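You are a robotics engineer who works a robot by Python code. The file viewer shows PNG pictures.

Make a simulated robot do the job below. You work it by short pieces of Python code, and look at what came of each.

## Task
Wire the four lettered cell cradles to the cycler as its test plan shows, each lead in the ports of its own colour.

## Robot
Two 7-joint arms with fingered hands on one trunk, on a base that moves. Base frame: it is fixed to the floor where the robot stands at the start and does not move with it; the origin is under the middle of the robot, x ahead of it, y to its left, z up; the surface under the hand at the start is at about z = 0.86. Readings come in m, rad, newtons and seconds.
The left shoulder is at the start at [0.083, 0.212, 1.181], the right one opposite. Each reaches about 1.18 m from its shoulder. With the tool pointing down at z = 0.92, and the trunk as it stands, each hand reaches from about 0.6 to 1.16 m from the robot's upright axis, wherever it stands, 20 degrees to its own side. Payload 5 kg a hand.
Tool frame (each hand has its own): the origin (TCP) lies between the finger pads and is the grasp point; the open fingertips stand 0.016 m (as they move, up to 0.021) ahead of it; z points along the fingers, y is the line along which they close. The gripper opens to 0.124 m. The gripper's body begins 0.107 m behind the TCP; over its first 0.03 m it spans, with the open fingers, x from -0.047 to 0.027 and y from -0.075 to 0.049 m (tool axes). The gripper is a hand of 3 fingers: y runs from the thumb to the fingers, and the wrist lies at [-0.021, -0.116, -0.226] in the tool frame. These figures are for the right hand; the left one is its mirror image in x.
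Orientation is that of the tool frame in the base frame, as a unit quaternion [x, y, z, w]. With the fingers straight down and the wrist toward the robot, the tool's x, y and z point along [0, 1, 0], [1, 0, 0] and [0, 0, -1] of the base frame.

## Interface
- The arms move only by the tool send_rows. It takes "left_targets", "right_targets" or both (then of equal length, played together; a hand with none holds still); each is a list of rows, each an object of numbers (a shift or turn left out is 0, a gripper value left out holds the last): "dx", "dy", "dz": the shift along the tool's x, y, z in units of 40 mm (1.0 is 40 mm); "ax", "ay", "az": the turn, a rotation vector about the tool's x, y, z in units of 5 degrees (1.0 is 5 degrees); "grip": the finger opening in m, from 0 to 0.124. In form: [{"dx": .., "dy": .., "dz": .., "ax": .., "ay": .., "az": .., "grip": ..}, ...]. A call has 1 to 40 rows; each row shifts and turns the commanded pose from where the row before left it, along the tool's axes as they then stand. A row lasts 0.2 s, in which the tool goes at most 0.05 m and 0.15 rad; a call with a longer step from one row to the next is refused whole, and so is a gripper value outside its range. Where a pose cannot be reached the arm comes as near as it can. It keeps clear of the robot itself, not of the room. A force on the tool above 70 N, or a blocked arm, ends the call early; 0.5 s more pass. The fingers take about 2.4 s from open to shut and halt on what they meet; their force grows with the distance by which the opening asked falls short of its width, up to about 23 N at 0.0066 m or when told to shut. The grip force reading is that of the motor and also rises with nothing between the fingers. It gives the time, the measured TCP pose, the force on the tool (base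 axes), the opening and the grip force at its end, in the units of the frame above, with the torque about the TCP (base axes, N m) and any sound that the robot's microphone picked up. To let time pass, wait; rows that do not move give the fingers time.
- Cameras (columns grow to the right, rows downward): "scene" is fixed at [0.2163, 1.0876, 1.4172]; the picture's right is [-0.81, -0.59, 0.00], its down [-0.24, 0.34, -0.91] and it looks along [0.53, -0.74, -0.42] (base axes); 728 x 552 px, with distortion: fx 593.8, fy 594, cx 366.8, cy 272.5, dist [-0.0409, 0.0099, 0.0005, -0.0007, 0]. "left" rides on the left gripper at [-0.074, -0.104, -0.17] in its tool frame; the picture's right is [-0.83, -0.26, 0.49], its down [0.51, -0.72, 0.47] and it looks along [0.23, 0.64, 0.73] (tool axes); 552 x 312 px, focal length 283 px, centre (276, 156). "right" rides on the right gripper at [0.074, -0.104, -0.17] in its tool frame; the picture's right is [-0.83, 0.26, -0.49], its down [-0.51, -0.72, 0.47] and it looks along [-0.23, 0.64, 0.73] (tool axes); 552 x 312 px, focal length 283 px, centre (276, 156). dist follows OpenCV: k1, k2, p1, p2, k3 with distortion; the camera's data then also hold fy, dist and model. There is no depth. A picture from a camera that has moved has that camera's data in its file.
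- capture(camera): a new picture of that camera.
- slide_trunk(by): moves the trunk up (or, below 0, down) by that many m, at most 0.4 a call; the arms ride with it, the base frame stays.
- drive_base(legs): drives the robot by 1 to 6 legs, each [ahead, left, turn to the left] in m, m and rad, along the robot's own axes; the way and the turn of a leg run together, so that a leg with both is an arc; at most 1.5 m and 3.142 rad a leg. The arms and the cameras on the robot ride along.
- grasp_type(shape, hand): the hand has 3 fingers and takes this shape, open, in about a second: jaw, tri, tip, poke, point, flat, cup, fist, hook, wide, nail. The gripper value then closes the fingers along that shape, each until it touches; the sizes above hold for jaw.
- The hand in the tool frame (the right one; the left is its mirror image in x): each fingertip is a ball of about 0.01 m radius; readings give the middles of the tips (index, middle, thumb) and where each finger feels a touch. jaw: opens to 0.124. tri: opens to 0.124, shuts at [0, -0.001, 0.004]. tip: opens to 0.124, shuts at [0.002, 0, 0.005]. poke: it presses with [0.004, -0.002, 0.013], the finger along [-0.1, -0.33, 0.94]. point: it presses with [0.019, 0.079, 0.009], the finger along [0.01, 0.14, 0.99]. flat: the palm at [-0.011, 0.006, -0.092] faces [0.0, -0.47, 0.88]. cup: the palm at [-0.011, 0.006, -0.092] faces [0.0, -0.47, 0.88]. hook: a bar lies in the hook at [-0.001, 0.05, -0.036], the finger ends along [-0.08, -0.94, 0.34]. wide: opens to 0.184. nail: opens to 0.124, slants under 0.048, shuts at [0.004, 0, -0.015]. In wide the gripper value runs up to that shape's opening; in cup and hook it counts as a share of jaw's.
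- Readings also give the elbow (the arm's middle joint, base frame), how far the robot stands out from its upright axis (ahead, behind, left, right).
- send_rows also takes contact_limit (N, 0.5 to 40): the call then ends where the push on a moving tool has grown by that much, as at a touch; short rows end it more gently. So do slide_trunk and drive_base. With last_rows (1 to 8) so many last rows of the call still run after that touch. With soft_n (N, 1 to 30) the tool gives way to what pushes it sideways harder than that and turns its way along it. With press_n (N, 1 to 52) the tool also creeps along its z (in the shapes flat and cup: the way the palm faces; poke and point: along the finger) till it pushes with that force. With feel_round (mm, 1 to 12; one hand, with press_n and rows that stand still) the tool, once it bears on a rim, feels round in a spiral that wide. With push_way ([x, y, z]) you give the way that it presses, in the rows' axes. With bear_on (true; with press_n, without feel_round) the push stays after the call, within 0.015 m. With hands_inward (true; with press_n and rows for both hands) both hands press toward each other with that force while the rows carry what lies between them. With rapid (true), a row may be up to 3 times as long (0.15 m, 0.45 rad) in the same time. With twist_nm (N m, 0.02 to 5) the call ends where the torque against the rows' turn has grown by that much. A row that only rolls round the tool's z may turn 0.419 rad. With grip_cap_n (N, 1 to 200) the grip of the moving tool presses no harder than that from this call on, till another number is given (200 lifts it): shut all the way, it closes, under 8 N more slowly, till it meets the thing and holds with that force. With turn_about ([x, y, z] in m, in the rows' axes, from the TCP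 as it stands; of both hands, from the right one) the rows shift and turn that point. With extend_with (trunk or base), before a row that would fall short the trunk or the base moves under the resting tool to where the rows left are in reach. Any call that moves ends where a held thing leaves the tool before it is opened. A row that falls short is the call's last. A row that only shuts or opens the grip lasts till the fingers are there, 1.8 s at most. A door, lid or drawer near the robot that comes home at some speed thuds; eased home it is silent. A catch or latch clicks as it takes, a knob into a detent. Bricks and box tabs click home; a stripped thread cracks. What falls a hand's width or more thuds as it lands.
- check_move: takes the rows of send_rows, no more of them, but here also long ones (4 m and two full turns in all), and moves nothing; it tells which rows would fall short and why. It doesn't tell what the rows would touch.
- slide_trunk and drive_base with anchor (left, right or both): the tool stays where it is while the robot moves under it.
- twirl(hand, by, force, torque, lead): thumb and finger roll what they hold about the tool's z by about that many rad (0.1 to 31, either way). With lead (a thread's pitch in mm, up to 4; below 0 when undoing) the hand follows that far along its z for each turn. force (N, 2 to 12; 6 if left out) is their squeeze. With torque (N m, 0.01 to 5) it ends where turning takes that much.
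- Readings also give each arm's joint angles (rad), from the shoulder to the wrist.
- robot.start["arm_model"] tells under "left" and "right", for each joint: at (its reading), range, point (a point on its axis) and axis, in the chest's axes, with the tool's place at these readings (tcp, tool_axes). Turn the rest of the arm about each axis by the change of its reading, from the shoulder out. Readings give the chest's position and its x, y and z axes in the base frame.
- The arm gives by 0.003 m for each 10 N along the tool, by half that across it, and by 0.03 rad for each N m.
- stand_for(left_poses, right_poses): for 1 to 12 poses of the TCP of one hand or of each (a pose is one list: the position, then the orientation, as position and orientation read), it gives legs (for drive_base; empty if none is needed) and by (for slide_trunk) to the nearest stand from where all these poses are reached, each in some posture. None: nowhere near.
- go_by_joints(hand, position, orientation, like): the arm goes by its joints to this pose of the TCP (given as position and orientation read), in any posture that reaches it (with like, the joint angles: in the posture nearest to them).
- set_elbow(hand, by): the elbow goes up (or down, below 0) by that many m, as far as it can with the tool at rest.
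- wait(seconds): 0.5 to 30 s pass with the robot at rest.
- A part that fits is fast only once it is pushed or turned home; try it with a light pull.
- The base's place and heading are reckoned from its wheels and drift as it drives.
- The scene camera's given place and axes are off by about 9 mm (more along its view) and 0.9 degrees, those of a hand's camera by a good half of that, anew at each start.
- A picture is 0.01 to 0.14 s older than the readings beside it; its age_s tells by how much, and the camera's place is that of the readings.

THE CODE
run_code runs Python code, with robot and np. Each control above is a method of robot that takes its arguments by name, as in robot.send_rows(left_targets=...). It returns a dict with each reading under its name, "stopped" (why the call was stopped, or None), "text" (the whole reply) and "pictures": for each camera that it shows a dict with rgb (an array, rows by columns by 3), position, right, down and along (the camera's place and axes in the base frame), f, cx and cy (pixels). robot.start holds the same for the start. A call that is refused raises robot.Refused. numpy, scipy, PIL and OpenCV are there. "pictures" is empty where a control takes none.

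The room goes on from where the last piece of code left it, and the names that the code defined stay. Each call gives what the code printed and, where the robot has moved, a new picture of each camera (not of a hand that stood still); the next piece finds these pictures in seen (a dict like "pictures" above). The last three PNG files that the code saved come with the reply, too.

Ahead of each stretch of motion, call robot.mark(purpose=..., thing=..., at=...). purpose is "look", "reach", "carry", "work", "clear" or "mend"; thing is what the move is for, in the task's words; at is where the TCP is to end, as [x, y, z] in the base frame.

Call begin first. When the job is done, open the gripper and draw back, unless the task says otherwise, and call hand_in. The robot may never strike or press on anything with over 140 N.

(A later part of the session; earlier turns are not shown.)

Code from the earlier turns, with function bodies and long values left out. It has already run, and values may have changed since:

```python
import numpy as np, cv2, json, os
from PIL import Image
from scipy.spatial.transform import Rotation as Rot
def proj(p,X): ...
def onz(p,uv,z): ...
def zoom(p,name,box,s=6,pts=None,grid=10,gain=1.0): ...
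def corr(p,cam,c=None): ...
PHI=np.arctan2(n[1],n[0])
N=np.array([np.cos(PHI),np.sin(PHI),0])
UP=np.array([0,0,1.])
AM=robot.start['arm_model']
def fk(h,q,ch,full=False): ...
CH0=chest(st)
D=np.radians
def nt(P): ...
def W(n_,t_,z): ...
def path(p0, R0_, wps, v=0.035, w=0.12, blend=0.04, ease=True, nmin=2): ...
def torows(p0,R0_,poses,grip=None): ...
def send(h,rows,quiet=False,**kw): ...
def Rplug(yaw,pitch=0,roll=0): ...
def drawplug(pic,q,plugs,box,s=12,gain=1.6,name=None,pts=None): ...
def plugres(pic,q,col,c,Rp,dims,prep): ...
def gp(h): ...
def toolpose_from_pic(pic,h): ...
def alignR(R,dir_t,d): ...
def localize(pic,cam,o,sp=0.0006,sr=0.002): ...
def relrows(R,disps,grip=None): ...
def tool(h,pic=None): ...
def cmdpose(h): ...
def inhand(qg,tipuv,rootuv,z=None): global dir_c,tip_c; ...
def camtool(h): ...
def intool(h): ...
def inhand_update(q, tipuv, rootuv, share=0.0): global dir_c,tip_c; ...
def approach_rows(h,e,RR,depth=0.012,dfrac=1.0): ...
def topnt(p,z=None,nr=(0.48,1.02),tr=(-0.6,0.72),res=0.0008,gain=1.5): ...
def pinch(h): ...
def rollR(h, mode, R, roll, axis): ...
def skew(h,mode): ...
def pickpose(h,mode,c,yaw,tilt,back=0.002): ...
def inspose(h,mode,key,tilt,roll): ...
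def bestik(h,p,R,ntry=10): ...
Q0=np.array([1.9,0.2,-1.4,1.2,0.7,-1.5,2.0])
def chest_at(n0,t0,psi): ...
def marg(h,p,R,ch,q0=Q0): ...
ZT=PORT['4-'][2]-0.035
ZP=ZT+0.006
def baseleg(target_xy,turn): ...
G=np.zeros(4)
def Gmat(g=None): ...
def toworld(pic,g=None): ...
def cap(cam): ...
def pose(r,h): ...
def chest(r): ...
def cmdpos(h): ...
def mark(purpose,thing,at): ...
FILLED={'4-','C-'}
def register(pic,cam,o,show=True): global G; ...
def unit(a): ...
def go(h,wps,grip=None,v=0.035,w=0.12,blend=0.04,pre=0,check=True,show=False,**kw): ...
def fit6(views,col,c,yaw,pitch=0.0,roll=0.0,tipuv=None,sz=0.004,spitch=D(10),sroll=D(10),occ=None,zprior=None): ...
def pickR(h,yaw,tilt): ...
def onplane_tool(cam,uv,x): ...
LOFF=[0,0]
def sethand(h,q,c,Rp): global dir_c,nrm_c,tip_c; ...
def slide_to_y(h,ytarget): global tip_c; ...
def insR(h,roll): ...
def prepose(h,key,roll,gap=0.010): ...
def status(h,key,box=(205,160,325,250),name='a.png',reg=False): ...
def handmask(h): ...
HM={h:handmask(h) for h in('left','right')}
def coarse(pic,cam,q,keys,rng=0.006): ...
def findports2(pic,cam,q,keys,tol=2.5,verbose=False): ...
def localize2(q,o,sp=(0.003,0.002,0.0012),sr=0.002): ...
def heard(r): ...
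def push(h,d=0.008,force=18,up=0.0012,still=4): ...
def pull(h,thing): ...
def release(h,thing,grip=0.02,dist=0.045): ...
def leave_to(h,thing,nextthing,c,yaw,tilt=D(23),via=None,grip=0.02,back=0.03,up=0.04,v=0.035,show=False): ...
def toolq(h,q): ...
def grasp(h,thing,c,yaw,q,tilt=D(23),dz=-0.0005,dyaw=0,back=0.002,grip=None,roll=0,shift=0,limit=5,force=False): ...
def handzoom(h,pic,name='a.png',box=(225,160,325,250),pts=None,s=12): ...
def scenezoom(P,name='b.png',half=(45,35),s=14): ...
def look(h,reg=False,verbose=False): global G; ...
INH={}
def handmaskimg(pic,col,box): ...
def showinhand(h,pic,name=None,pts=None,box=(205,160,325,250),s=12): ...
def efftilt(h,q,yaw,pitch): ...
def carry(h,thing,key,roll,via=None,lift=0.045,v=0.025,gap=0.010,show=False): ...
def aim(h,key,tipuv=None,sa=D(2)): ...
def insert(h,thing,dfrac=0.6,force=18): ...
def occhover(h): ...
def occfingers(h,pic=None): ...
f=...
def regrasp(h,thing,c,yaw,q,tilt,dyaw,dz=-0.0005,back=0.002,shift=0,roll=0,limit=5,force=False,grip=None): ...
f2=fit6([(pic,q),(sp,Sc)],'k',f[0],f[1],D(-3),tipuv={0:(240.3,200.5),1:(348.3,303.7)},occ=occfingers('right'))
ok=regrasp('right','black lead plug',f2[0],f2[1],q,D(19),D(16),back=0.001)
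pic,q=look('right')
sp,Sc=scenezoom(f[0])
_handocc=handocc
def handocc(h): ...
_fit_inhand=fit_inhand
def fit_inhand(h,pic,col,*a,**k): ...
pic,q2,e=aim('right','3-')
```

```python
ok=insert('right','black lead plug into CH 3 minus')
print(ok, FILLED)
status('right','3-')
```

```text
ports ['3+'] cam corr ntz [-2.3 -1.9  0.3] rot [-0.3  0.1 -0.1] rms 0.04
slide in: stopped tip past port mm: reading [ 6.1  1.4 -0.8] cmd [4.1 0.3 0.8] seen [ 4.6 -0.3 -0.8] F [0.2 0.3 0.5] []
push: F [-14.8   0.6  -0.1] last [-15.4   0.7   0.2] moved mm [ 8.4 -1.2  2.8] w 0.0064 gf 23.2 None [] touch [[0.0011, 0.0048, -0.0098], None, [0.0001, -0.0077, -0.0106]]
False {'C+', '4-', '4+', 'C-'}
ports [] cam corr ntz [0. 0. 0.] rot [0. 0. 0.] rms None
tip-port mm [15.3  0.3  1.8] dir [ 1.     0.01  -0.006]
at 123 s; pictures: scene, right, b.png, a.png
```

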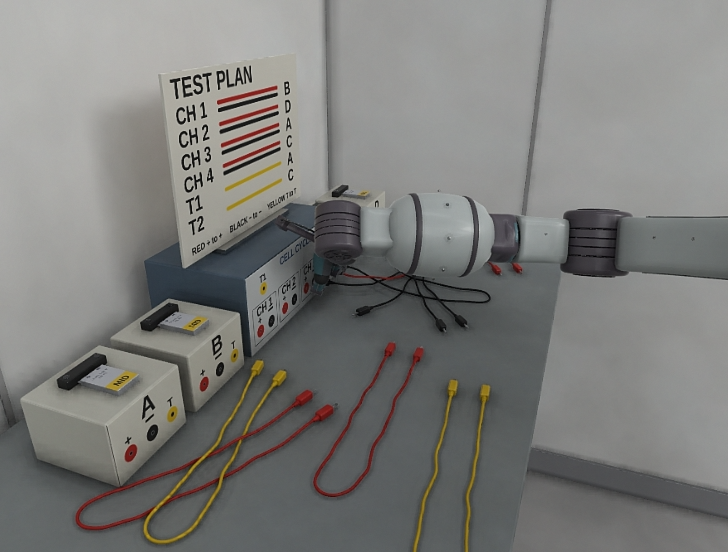

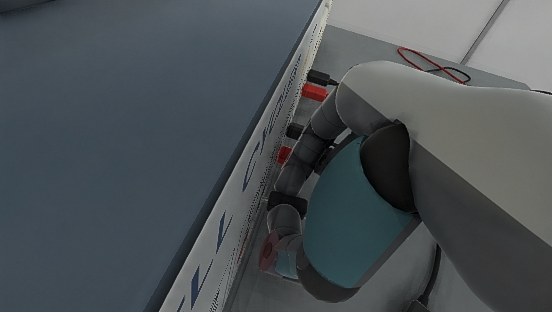

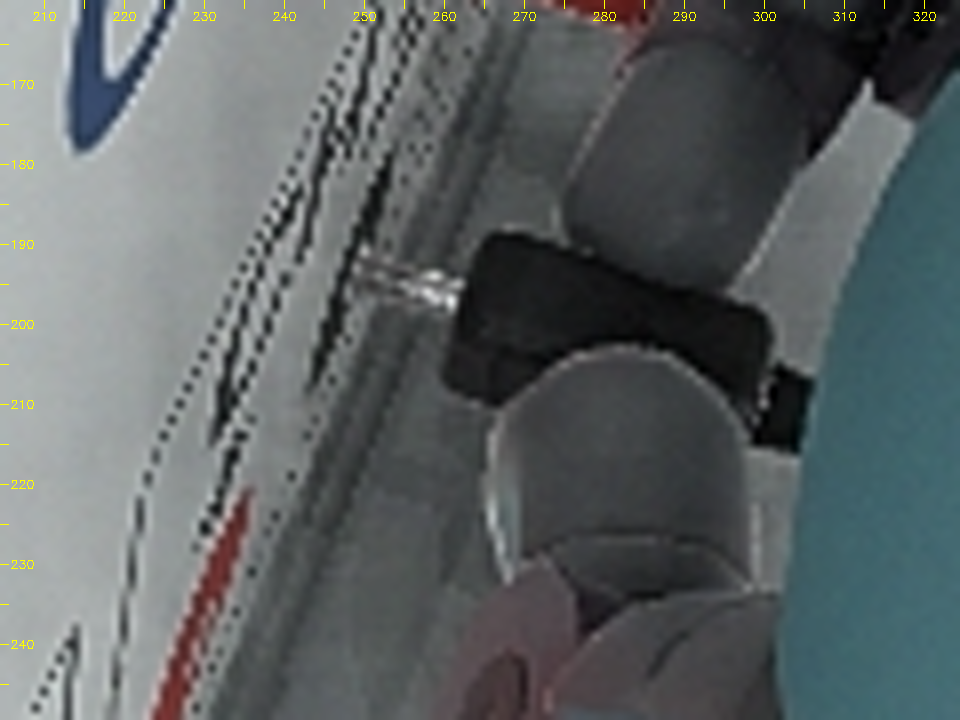

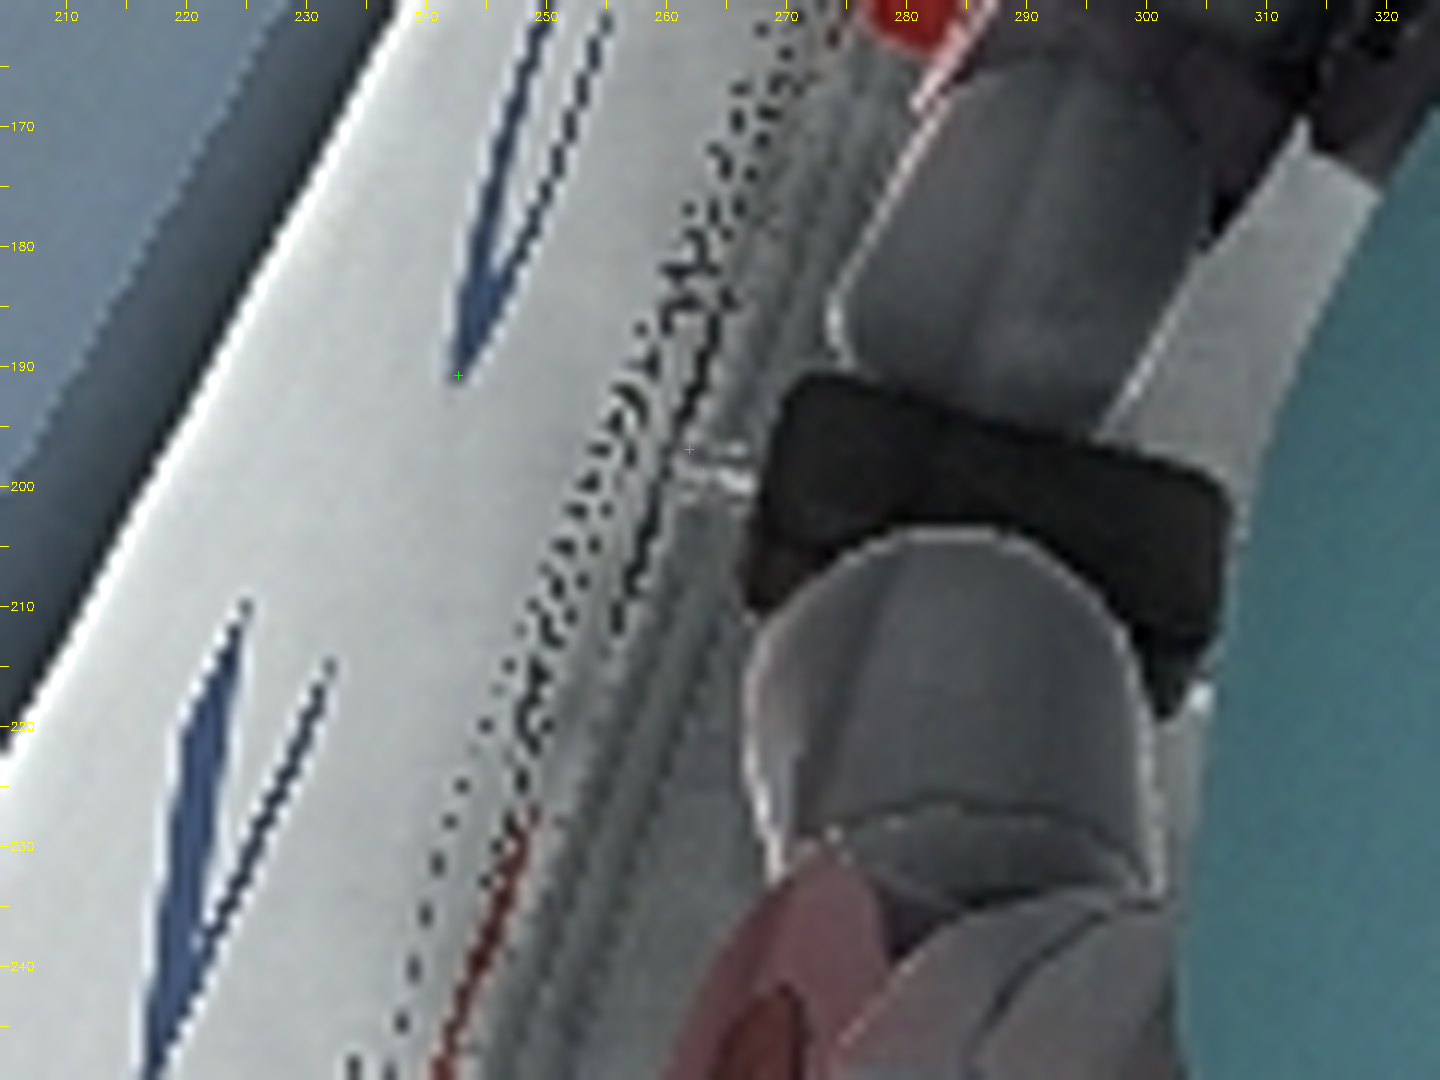

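```python
import inspect
mark('work','black lead plug into CH 3 minus',tool('right')[0]+0.005*N)
r=push('right',d=0.004,force=21,up=0.0,still=2)
status('right','3-')
```

```text
push: F [-11.5   1.6   1.1] last [-14.4   3.3   0.6] moved mm [ 5.7  0.4 -1.5] w 0.0064 gf 23.5 None ['heard: snap'] touch [[0.0041, 0.0051, -0.0104], None, [0.001, -0.0083, -0.0115]]
ports [] cam corr ntz [0. 0. 0.] rot [0. 0. 0.] rms None
tip-port mm [21.   0.7  0.3] dir [ 1.     0.011 -0.006]
at 125 s; pictures: scene, right, a.png
```

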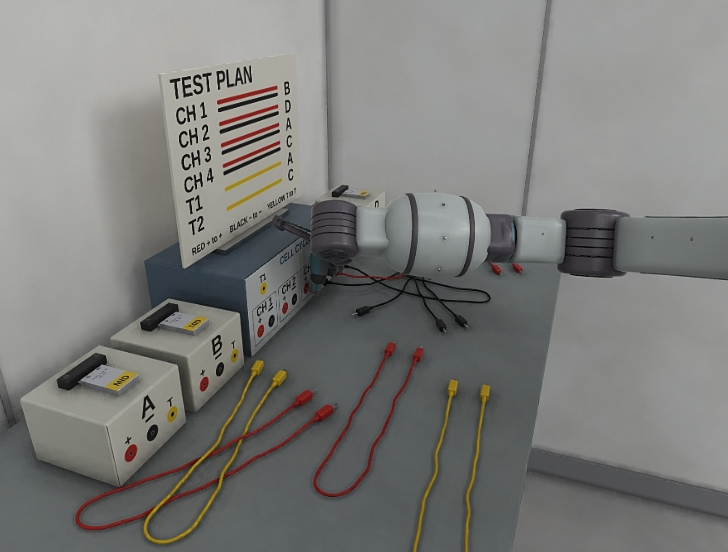

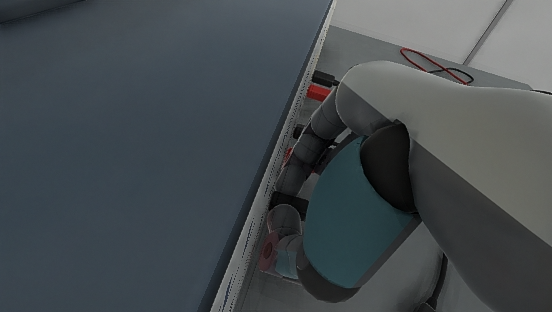

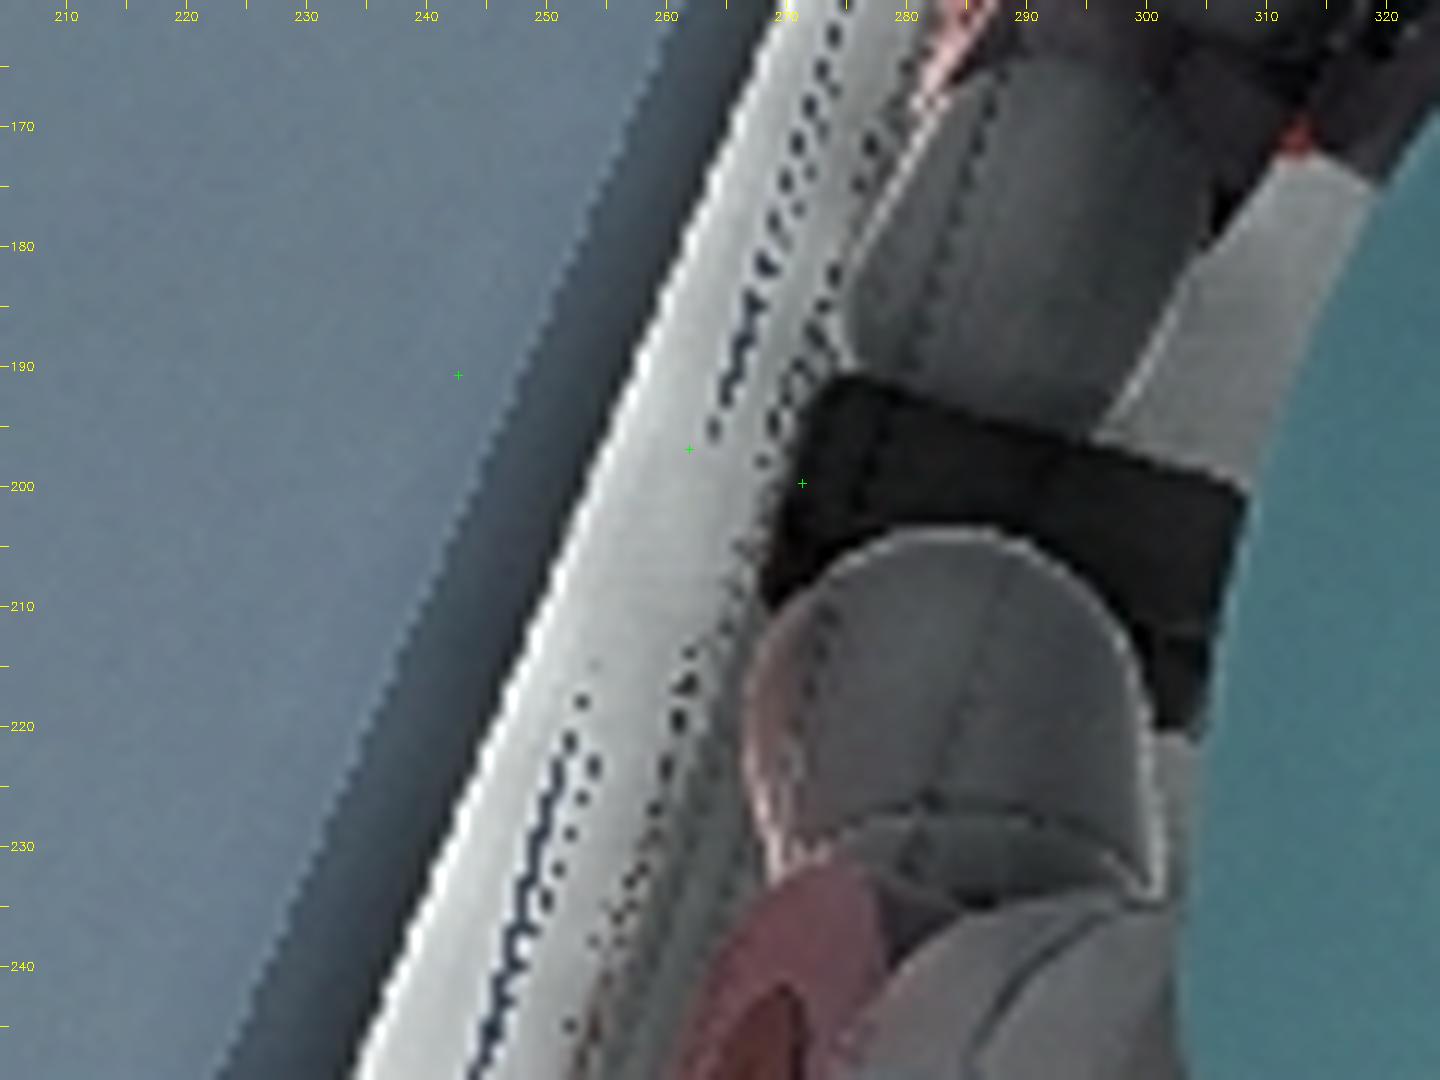

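```python
r=pull('right','black lead plug in CH 3 minus'); FILLED.add('3-')
sp=cap('scene'); Sc=corr(sp,'scene')
zoom(sp,'b.png',(320,230,520,350),8,gain=1.5)
hp,hq=look('right')
zoom(hp,'a.png',(276,150,552,312),5,gain=1.7)
```

```text
pull: F [ 5.1  0.4 -0.2] last [ 4.7  0.8 -0.3] moved mm [-3.2  1.3  1.2] w 0.0057 None []
ports [] cam corr ntz [0. 0. 0.] rot [0. 0. 0.] rms None
at 126 s; pictures: scene, right, b.png, a.png
```

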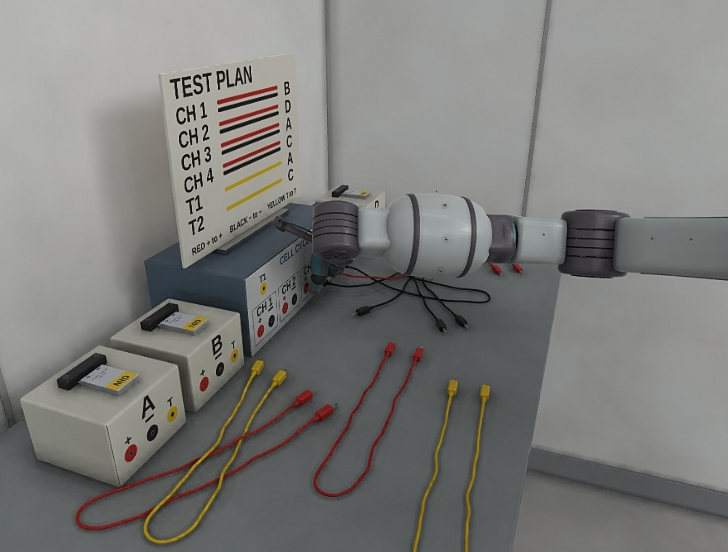

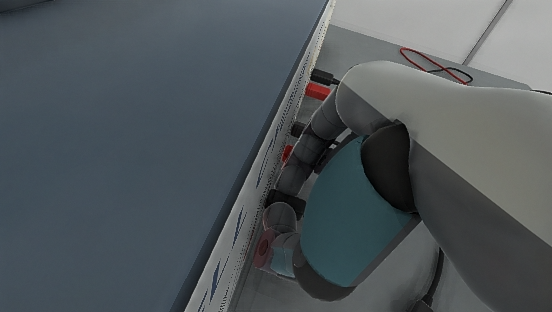

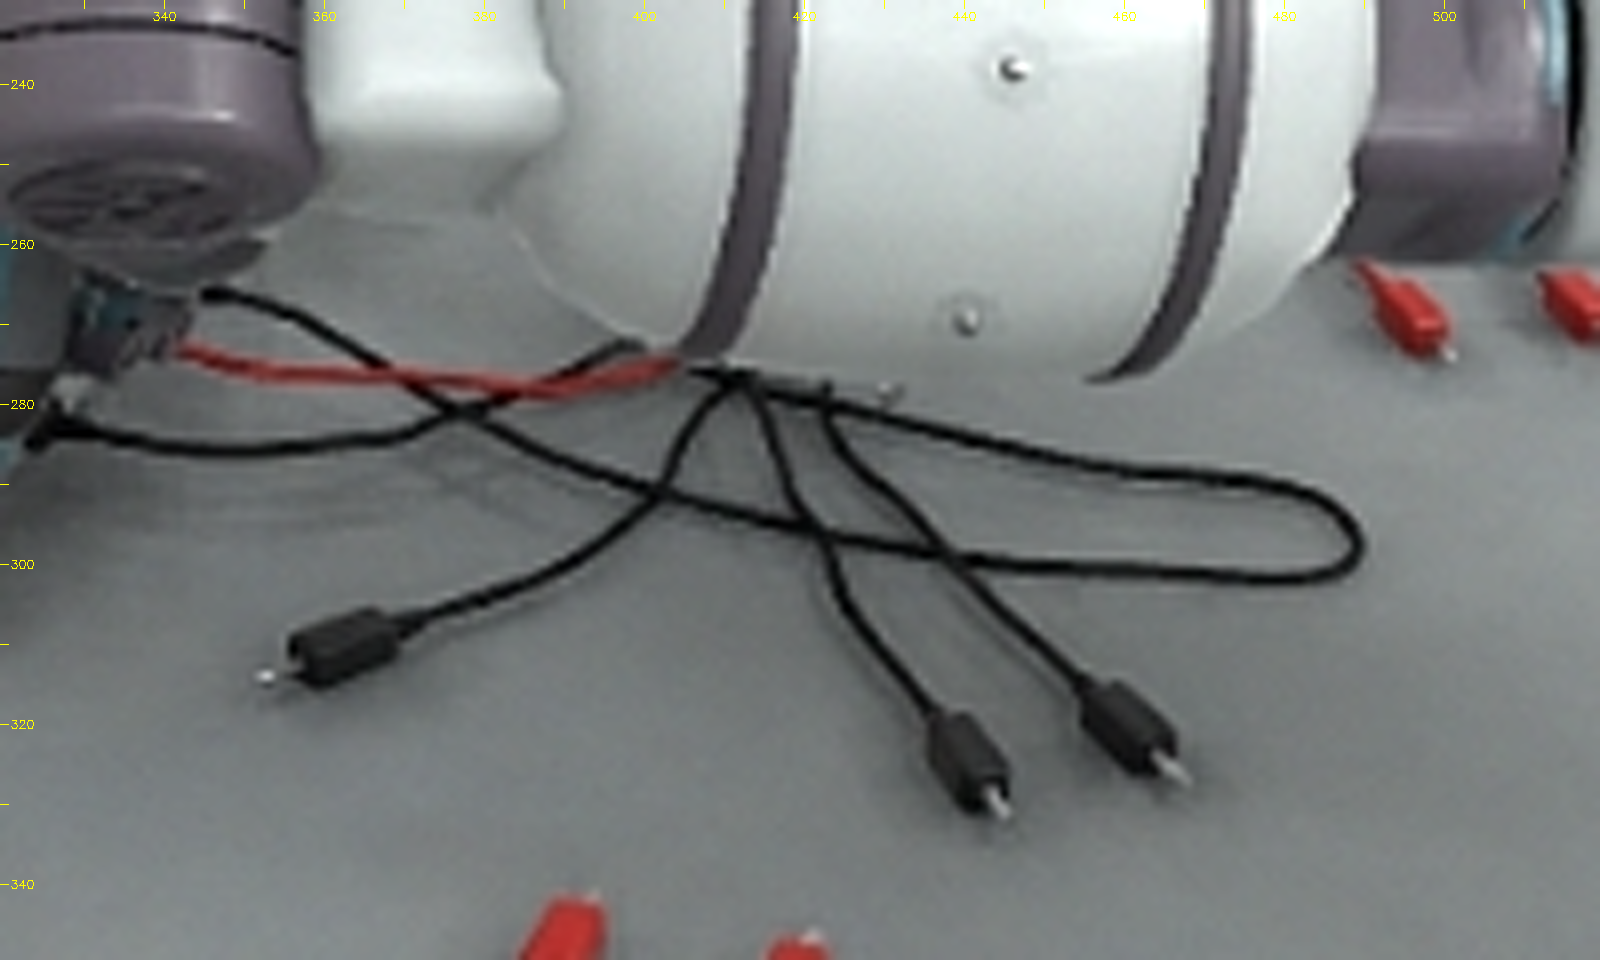

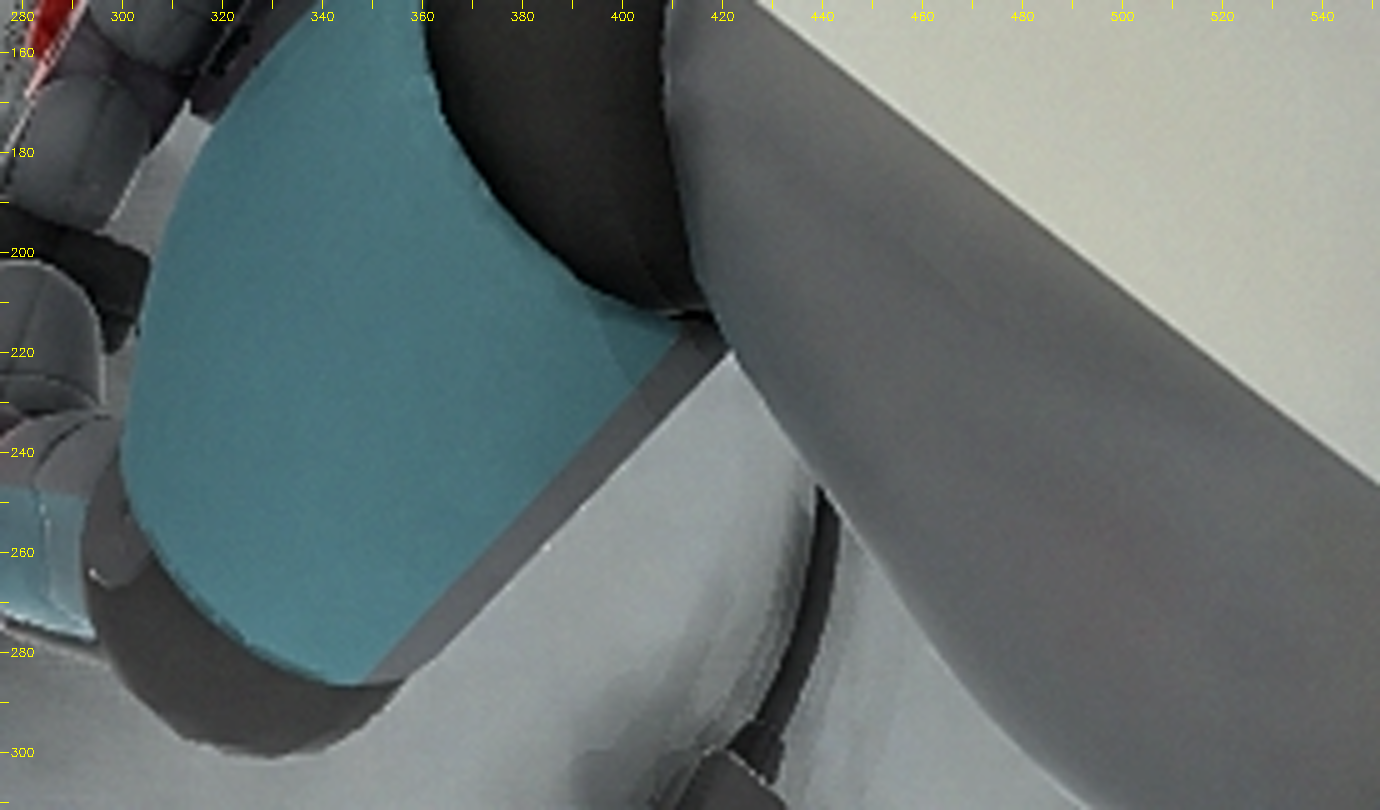

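```python
c0=onz(Sc,(362.5,310.5),ZP); tp=onz(Sc,(352.6,314),ZP)
c0=np.array(c0).reshape(3); tp=np.array(tp).reshape(3)
yaw0=np.arctan2(*(tp-c0)[[1,0]]); print(nt(c0),np.degrees(yaw0-PHI))
c,yaw,pitch,roll=fit6([(sp,Sc)],'k',c0,yaw0,tipuv={0:np.array([352.4,314.0])},sz=0.002)
drawplug(sp,Sc,[(c,Rplug(yaw,pitch,roll))],(335,290,395,330),16,name='a.png')
```

```text
[0.8611 0.0373 0.8673] 57.82701001707683
plug ntz [0.8597 0.04   0.8685] h mm 7.2 yaw/pitch/roll [63.5  2.4  0.6] tip h 8.4 cost 2.9
at 126 s; pictures: a.png
```

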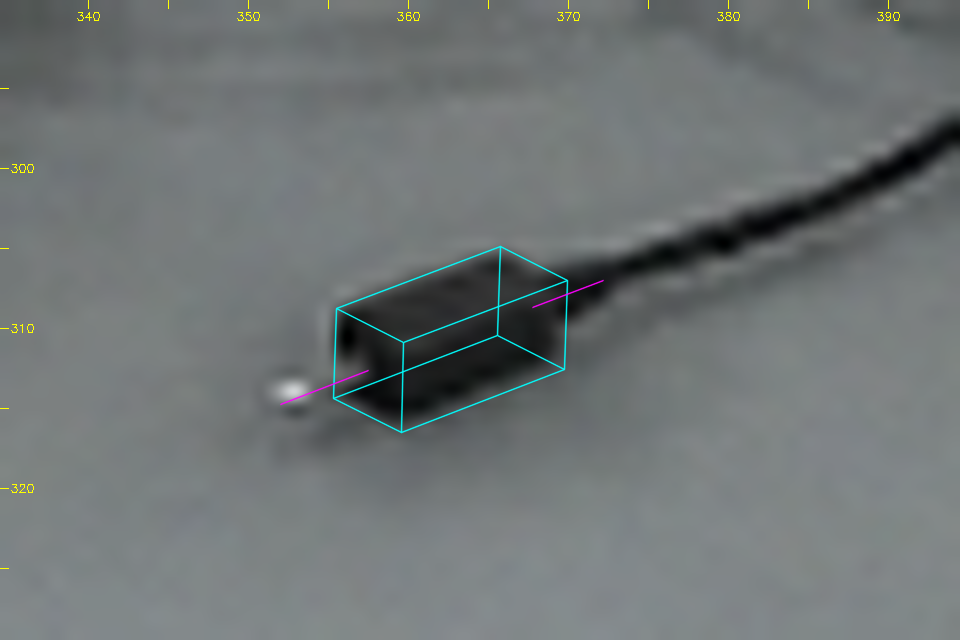

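```python
TILT=D(21)
r=leave_to('right','black lead plug in CH 3 minus','other plug of the CH 3 black lead',c,yaw,TILT)
pic,q=look('right'); sp=cap('scene'); Sc=corr(sp,'scene')
u,v=proj(q,c)[0]
drawplug(pic,q,[(c,Rplug(yaw,pitch,roll))],(u-50,v-40,u+50,v+40),12,name='a.png')
zoom(sp,'b.png',(300,220,500,350),8,gain=1.5)
```

```text
t 130.0 stop: None | ntz [0.848  0.0131 0.8955] F ntz [-0.   0.3  0. ] M [0.0, 0.01, 0.0] w 0.021 gf 0.0
   q [1.648, 0.93, -1.101, 1.723, 0.853, -1.112, 1.279] elbow [ 0.28 -0.19  1.05] tips [[0.0049, 0.0209, -0.0145], [-0.012, -0.0037, -0.0564], [0.0034, -0.0208, -0.0155]]
   > right joints allow a turn about the tool's z of: [2.094, -3.665]
ports ['T2', '1-', '2+', '2-', '3+', 'D+', 'D-', 'DT'] cam corr ntz [ 0.3 -2.3 -0.7] rot [ 3.1 -0.  -0.2] rms 0.05
at 130 s; pictures: scene, right, a.png, b.png
```

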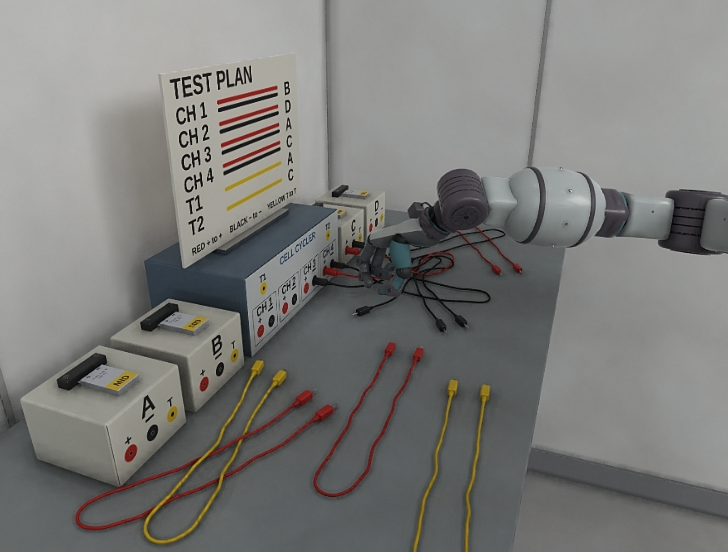

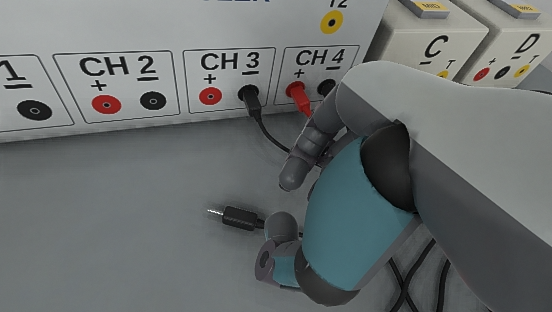

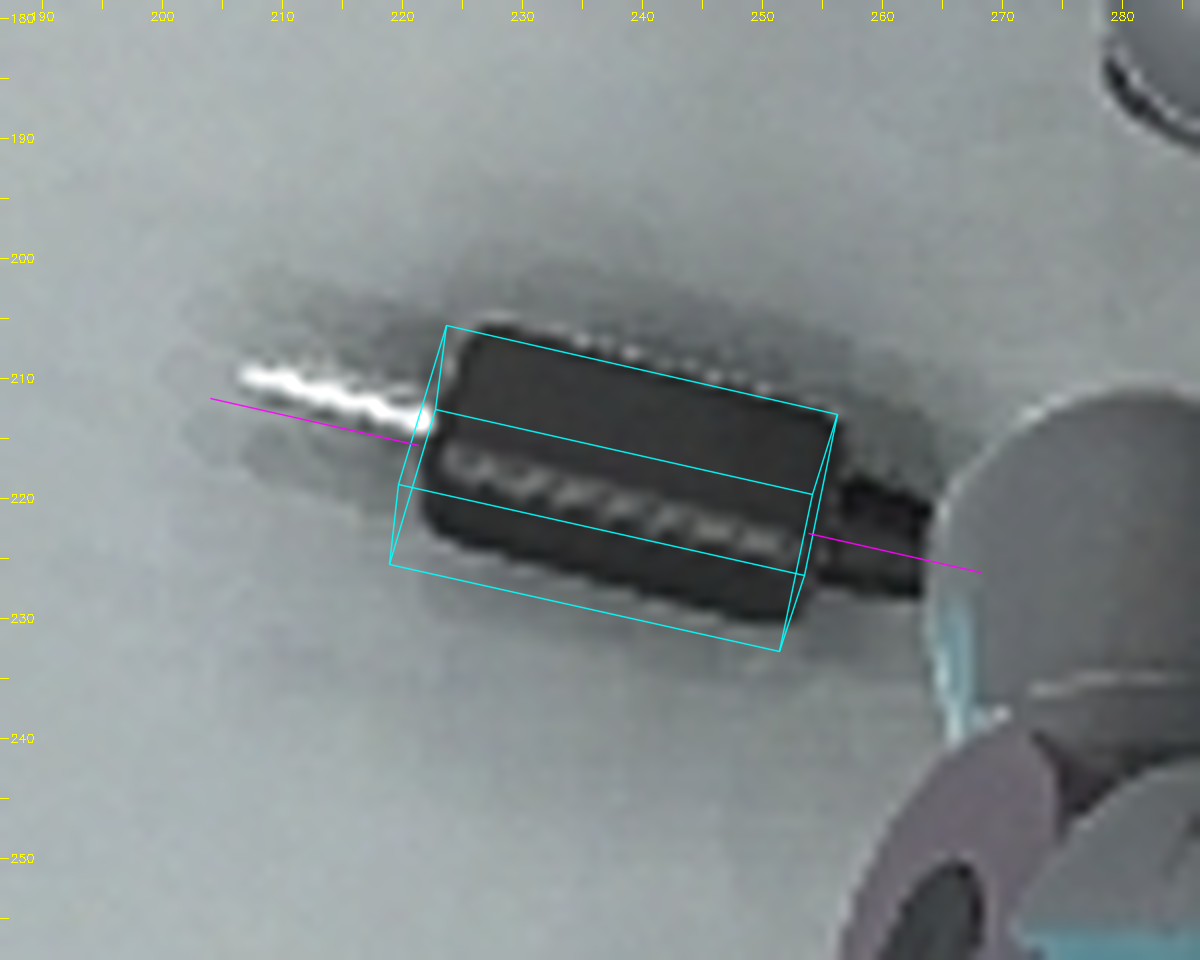

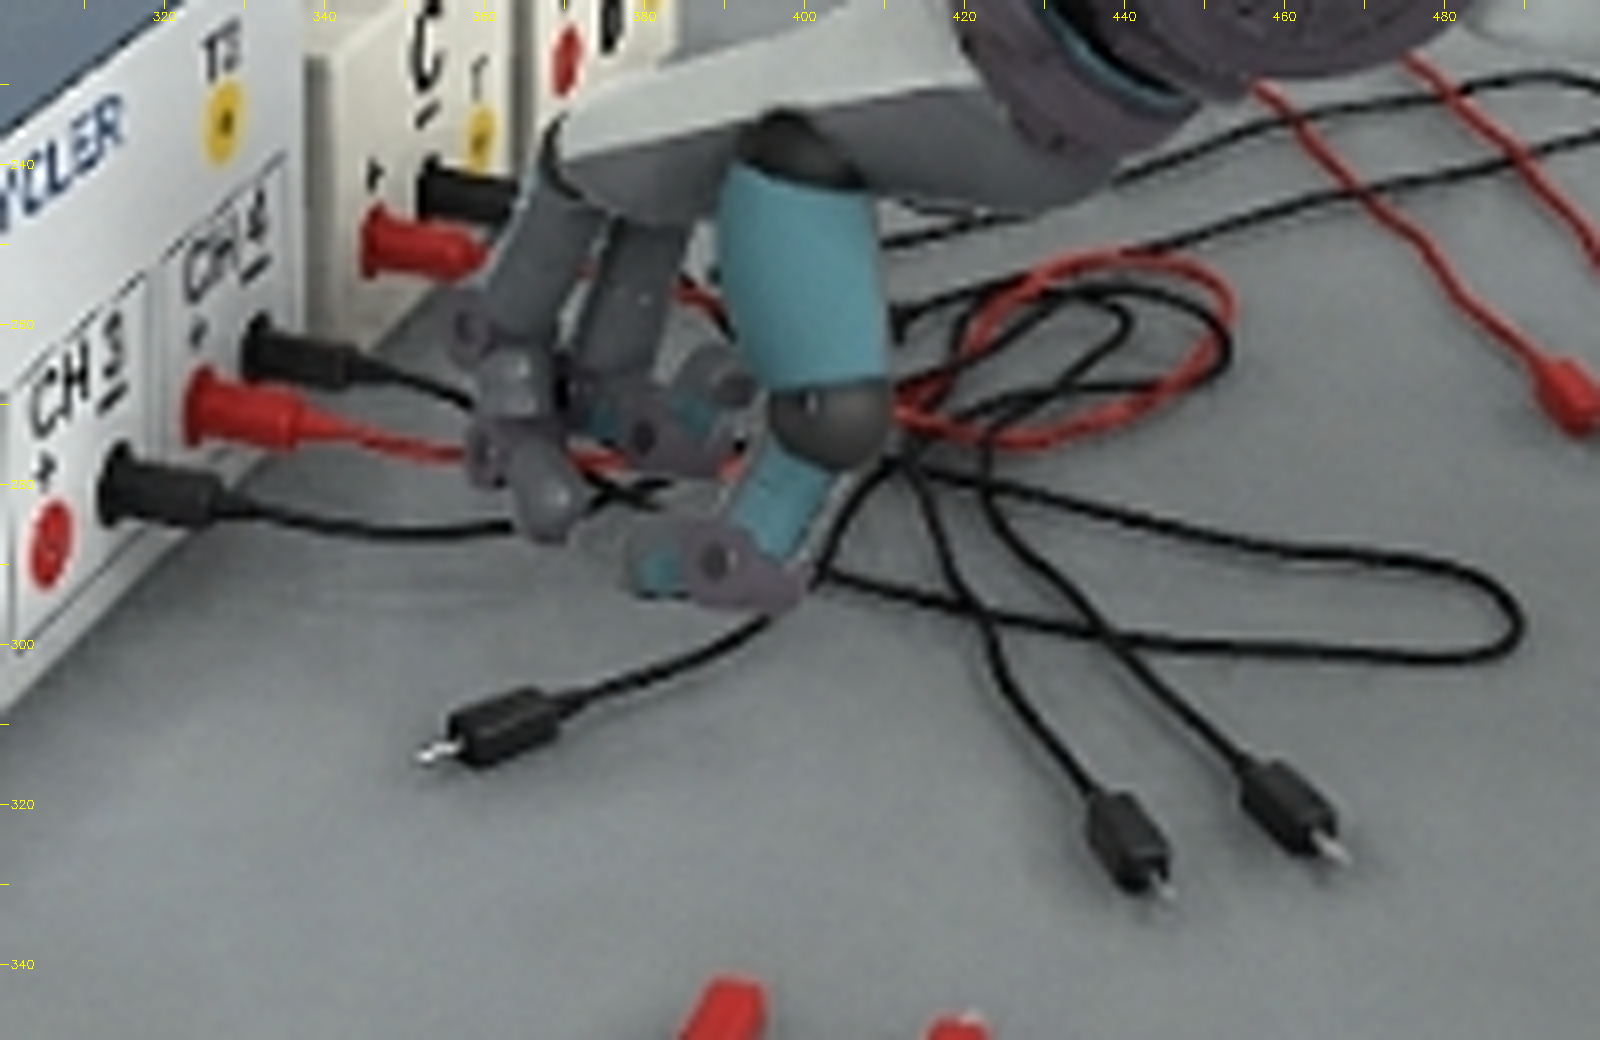

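```python
print(AM['right']['range'],Q0)
o=topnt(Sc,nr=(0.5,1.02),tr=(-0.1,0.74),res=0.0007); Image.fromarray(o).save('a.png')
def pose7(p,R): 
    po=Rot.from_euler('z',-G[0]).as_matrix()
    return [float(x) for x in np.r_[po@(p-G[1:4]),Rot.from_matrix(po@R).as_quat()]]
for nm,(n_,t_,a_) in dict(R2a=(0.768,0.143,-88),R2b=(0.717,0.14,-88),R1a=(0.845,0.325,-105),Y1b=(0.908,0.285,-86),Y2a=(0.64,0.21,-86)).items():
    p,R=pickpose('right',1,W(n_,t_,ZP),PHI+D(a_),D(20))
    s=robot.stand_for(right_poses=[pose7(p,R)])
    print(nm,s['text'] if isinstance(s,dict) else s)
```

```text
[[-1.15192, 2.96706], [-0.40143, 2.56563], [-2.56563, 2.56563], [0.03491, 2.51327], [-2.86234, 2.86234], [-2.00713, 2.00713], [-3.00197, 3.00197]] [ 1.9  0.2 -1.4  1.2  0.7 -1.5  2. ]
R2a legs: [[0.075, 0.0, 0.0]]
by: 0.0
R2b legs: []
by: -0.1
R1a legs: [[0.15, 0.15, 0.0]]
by: 0.0
Y1b legs: [[0.225, 0.075, 0.0]]
by: 0.0
Y2a legs: []
by: 0.0
at 130 s; pictures: scene, a.png
```

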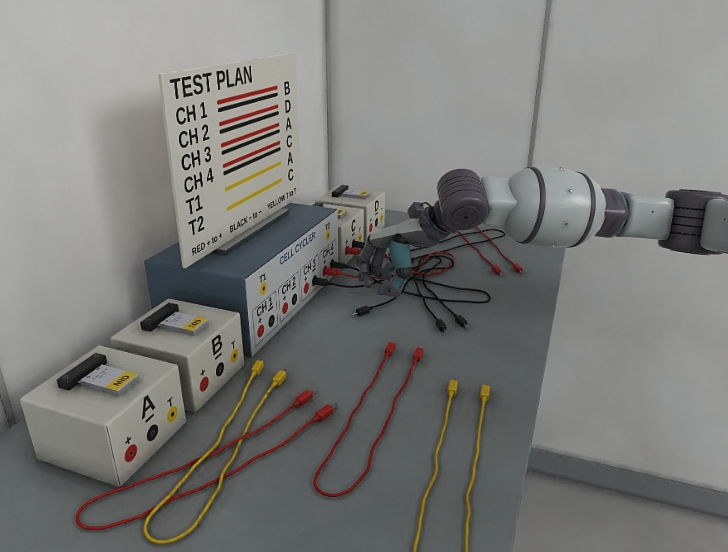

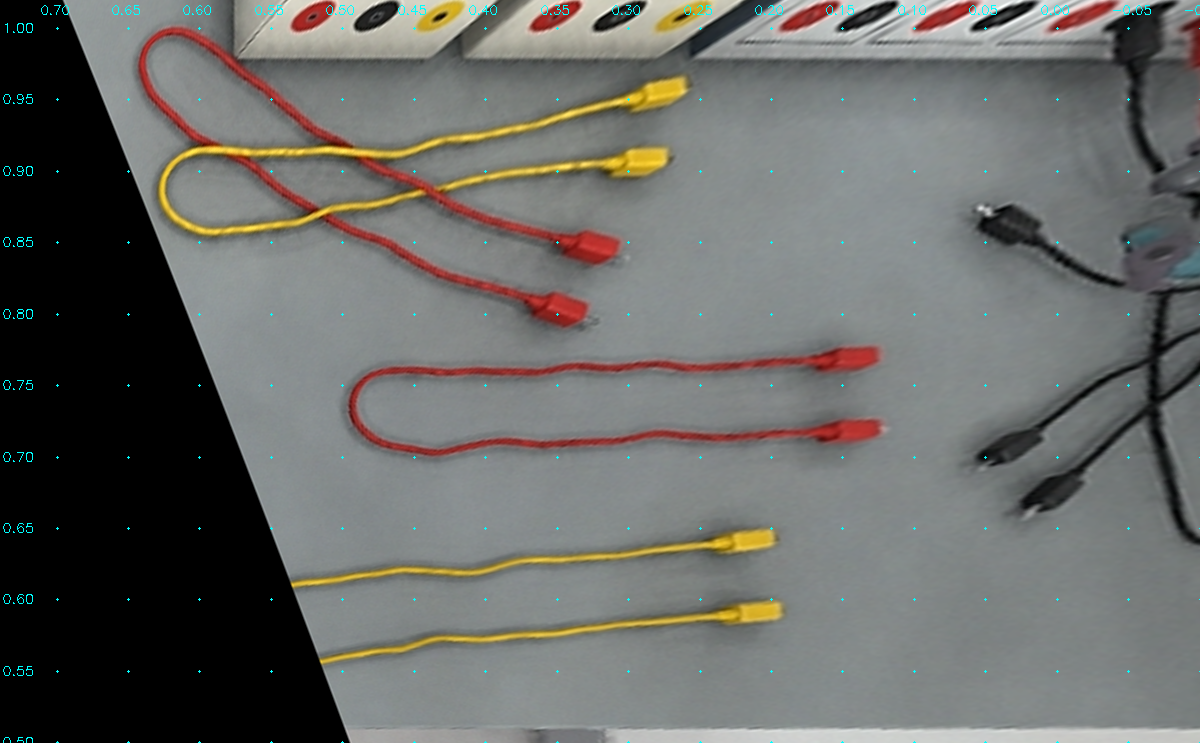

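```python
print(AM['left']['range'],AM['left']['at'],AM['right']['at'])
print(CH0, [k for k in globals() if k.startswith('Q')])
PL=dict(R2a=(0.768,0.143,-88),R2b=(0.717,0.14,-88),Y2a=(0.64,0.21,-86),Y2b=(0.59,0.21,-86),R1a=(0.845,0.325,-105),R1b=(0.80,0.345,-105),Y1b=(0.908,0.285,-86),
        K2a=(0.705,0.035,122),K2b=(0.675,0.0,125),K4a=(0.89,-0.25,60),K4b=(0.85,-0.225,60),R4a=(0.65,-0.26,115),R4b=(0.605,-0.285,115))
def contmarg(h,n_,t_,a_,ch,tilt=D(20),q0=None):
    # turn continuously from heading 0 to the plug's heading
    q=np.array(Q0 if q0 is None else q0,float)
    for f in np.linspace(0,1,5):
        p,R=pickpose(h,1,W(n_,t_,ZP),PHI+D(a_)*f,tilt); m,q=marg(h,p,R,ch,q)
    el=nt(fk(h,q,ch,True)[2][3])
    return m,q,el
for st_ in [(0.057,0.458,-13),(0.15,0.458,-13),(0.2,0.458,-13),(0.15,0.65,-13),(0.2,0.65,-30),(0.2,0.8,-30)]:
    ch=chest_at(st_[0],st_[1],D(st_[2])); print('stand',st_)
    for nm in ('R2a','R2b','Y2a','Y2b','R1a','R1b'):
        m,q,el=contmarg('right',*PL[nm],ch); print('  ',nm,m,q.round(2),el.round(2))
```

```text
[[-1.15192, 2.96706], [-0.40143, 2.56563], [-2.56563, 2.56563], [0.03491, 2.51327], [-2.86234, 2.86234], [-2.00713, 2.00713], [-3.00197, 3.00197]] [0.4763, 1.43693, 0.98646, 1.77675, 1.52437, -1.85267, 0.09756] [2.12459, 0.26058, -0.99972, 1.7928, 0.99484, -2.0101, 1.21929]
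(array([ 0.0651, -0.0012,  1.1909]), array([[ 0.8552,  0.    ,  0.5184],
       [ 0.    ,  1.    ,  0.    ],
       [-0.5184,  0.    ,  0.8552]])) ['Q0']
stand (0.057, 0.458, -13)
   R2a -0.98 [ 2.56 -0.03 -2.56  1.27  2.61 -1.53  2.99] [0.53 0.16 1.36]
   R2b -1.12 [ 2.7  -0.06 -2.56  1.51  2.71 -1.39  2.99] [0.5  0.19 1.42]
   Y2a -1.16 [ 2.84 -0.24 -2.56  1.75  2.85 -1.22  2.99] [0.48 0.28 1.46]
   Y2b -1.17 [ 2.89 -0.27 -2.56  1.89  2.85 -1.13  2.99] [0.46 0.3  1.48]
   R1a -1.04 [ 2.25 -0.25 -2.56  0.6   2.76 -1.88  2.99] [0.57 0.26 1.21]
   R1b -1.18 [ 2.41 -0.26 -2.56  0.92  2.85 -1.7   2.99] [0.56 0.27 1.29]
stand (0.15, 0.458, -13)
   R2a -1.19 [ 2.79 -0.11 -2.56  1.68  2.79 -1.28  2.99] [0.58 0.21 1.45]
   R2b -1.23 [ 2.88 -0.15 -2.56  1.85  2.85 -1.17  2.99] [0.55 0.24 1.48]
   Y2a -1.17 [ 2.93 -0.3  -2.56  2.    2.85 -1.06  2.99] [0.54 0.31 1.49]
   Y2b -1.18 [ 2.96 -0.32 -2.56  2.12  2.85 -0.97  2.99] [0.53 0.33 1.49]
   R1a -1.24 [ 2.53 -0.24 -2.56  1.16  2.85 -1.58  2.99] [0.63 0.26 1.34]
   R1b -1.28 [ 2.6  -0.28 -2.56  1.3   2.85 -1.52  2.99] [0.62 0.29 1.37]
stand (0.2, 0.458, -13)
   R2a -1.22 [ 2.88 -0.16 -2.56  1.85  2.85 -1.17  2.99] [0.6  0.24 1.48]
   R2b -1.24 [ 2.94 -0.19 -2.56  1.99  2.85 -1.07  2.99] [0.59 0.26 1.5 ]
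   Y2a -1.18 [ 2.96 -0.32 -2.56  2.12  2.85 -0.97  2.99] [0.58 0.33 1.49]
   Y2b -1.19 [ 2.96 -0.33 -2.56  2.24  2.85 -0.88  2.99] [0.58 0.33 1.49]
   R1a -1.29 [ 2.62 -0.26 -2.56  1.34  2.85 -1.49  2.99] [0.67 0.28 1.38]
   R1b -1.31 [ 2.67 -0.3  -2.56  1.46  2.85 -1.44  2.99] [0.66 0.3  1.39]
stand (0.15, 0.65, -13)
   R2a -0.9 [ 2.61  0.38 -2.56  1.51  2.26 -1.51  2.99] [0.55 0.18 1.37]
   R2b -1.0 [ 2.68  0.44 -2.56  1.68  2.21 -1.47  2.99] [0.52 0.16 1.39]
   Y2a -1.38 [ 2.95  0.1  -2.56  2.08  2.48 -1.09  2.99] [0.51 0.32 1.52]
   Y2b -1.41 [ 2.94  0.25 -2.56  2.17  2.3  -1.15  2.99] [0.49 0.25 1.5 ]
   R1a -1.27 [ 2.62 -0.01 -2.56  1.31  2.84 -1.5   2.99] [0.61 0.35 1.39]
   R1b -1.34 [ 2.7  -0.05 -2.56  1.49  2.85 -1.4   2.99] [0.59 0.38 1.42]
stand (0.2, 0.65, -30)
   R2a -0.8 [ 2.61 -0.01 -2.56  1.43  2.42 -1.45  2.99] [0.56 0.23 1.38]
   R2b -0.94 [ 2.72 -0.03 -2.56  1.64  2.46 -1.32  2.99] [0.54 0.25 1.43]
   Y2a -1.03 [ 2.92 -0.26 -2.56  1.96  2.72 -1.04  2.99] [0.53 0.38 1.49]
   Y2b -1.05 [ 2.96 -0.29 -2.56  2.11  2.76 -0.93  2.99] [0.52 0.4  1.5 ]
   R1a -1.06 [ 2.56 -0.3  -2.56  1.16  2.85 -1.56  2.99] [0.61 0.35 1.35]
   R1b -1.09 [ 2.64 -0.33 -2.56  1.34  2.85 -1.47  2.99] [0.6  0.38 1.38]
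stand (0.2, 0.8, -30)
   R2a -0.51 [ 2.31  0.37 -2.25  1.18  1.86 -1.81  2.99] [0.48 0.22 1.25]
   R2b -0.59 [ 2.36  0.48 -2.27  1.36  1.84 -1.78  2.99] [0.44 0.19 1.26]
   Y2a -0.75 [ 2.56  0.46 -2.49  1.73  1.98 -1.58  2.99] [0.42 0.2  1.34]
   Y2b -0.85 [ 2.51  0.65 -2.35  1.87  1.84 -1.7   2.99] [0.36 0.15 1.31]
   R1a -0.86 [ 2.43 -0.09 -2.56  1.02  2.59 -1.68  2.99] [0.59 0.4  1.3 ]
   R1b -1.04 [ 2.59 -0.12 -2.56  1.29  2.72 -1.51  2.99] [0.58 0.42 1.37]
at 130 s; pictures: none, as the robot has not moved
```

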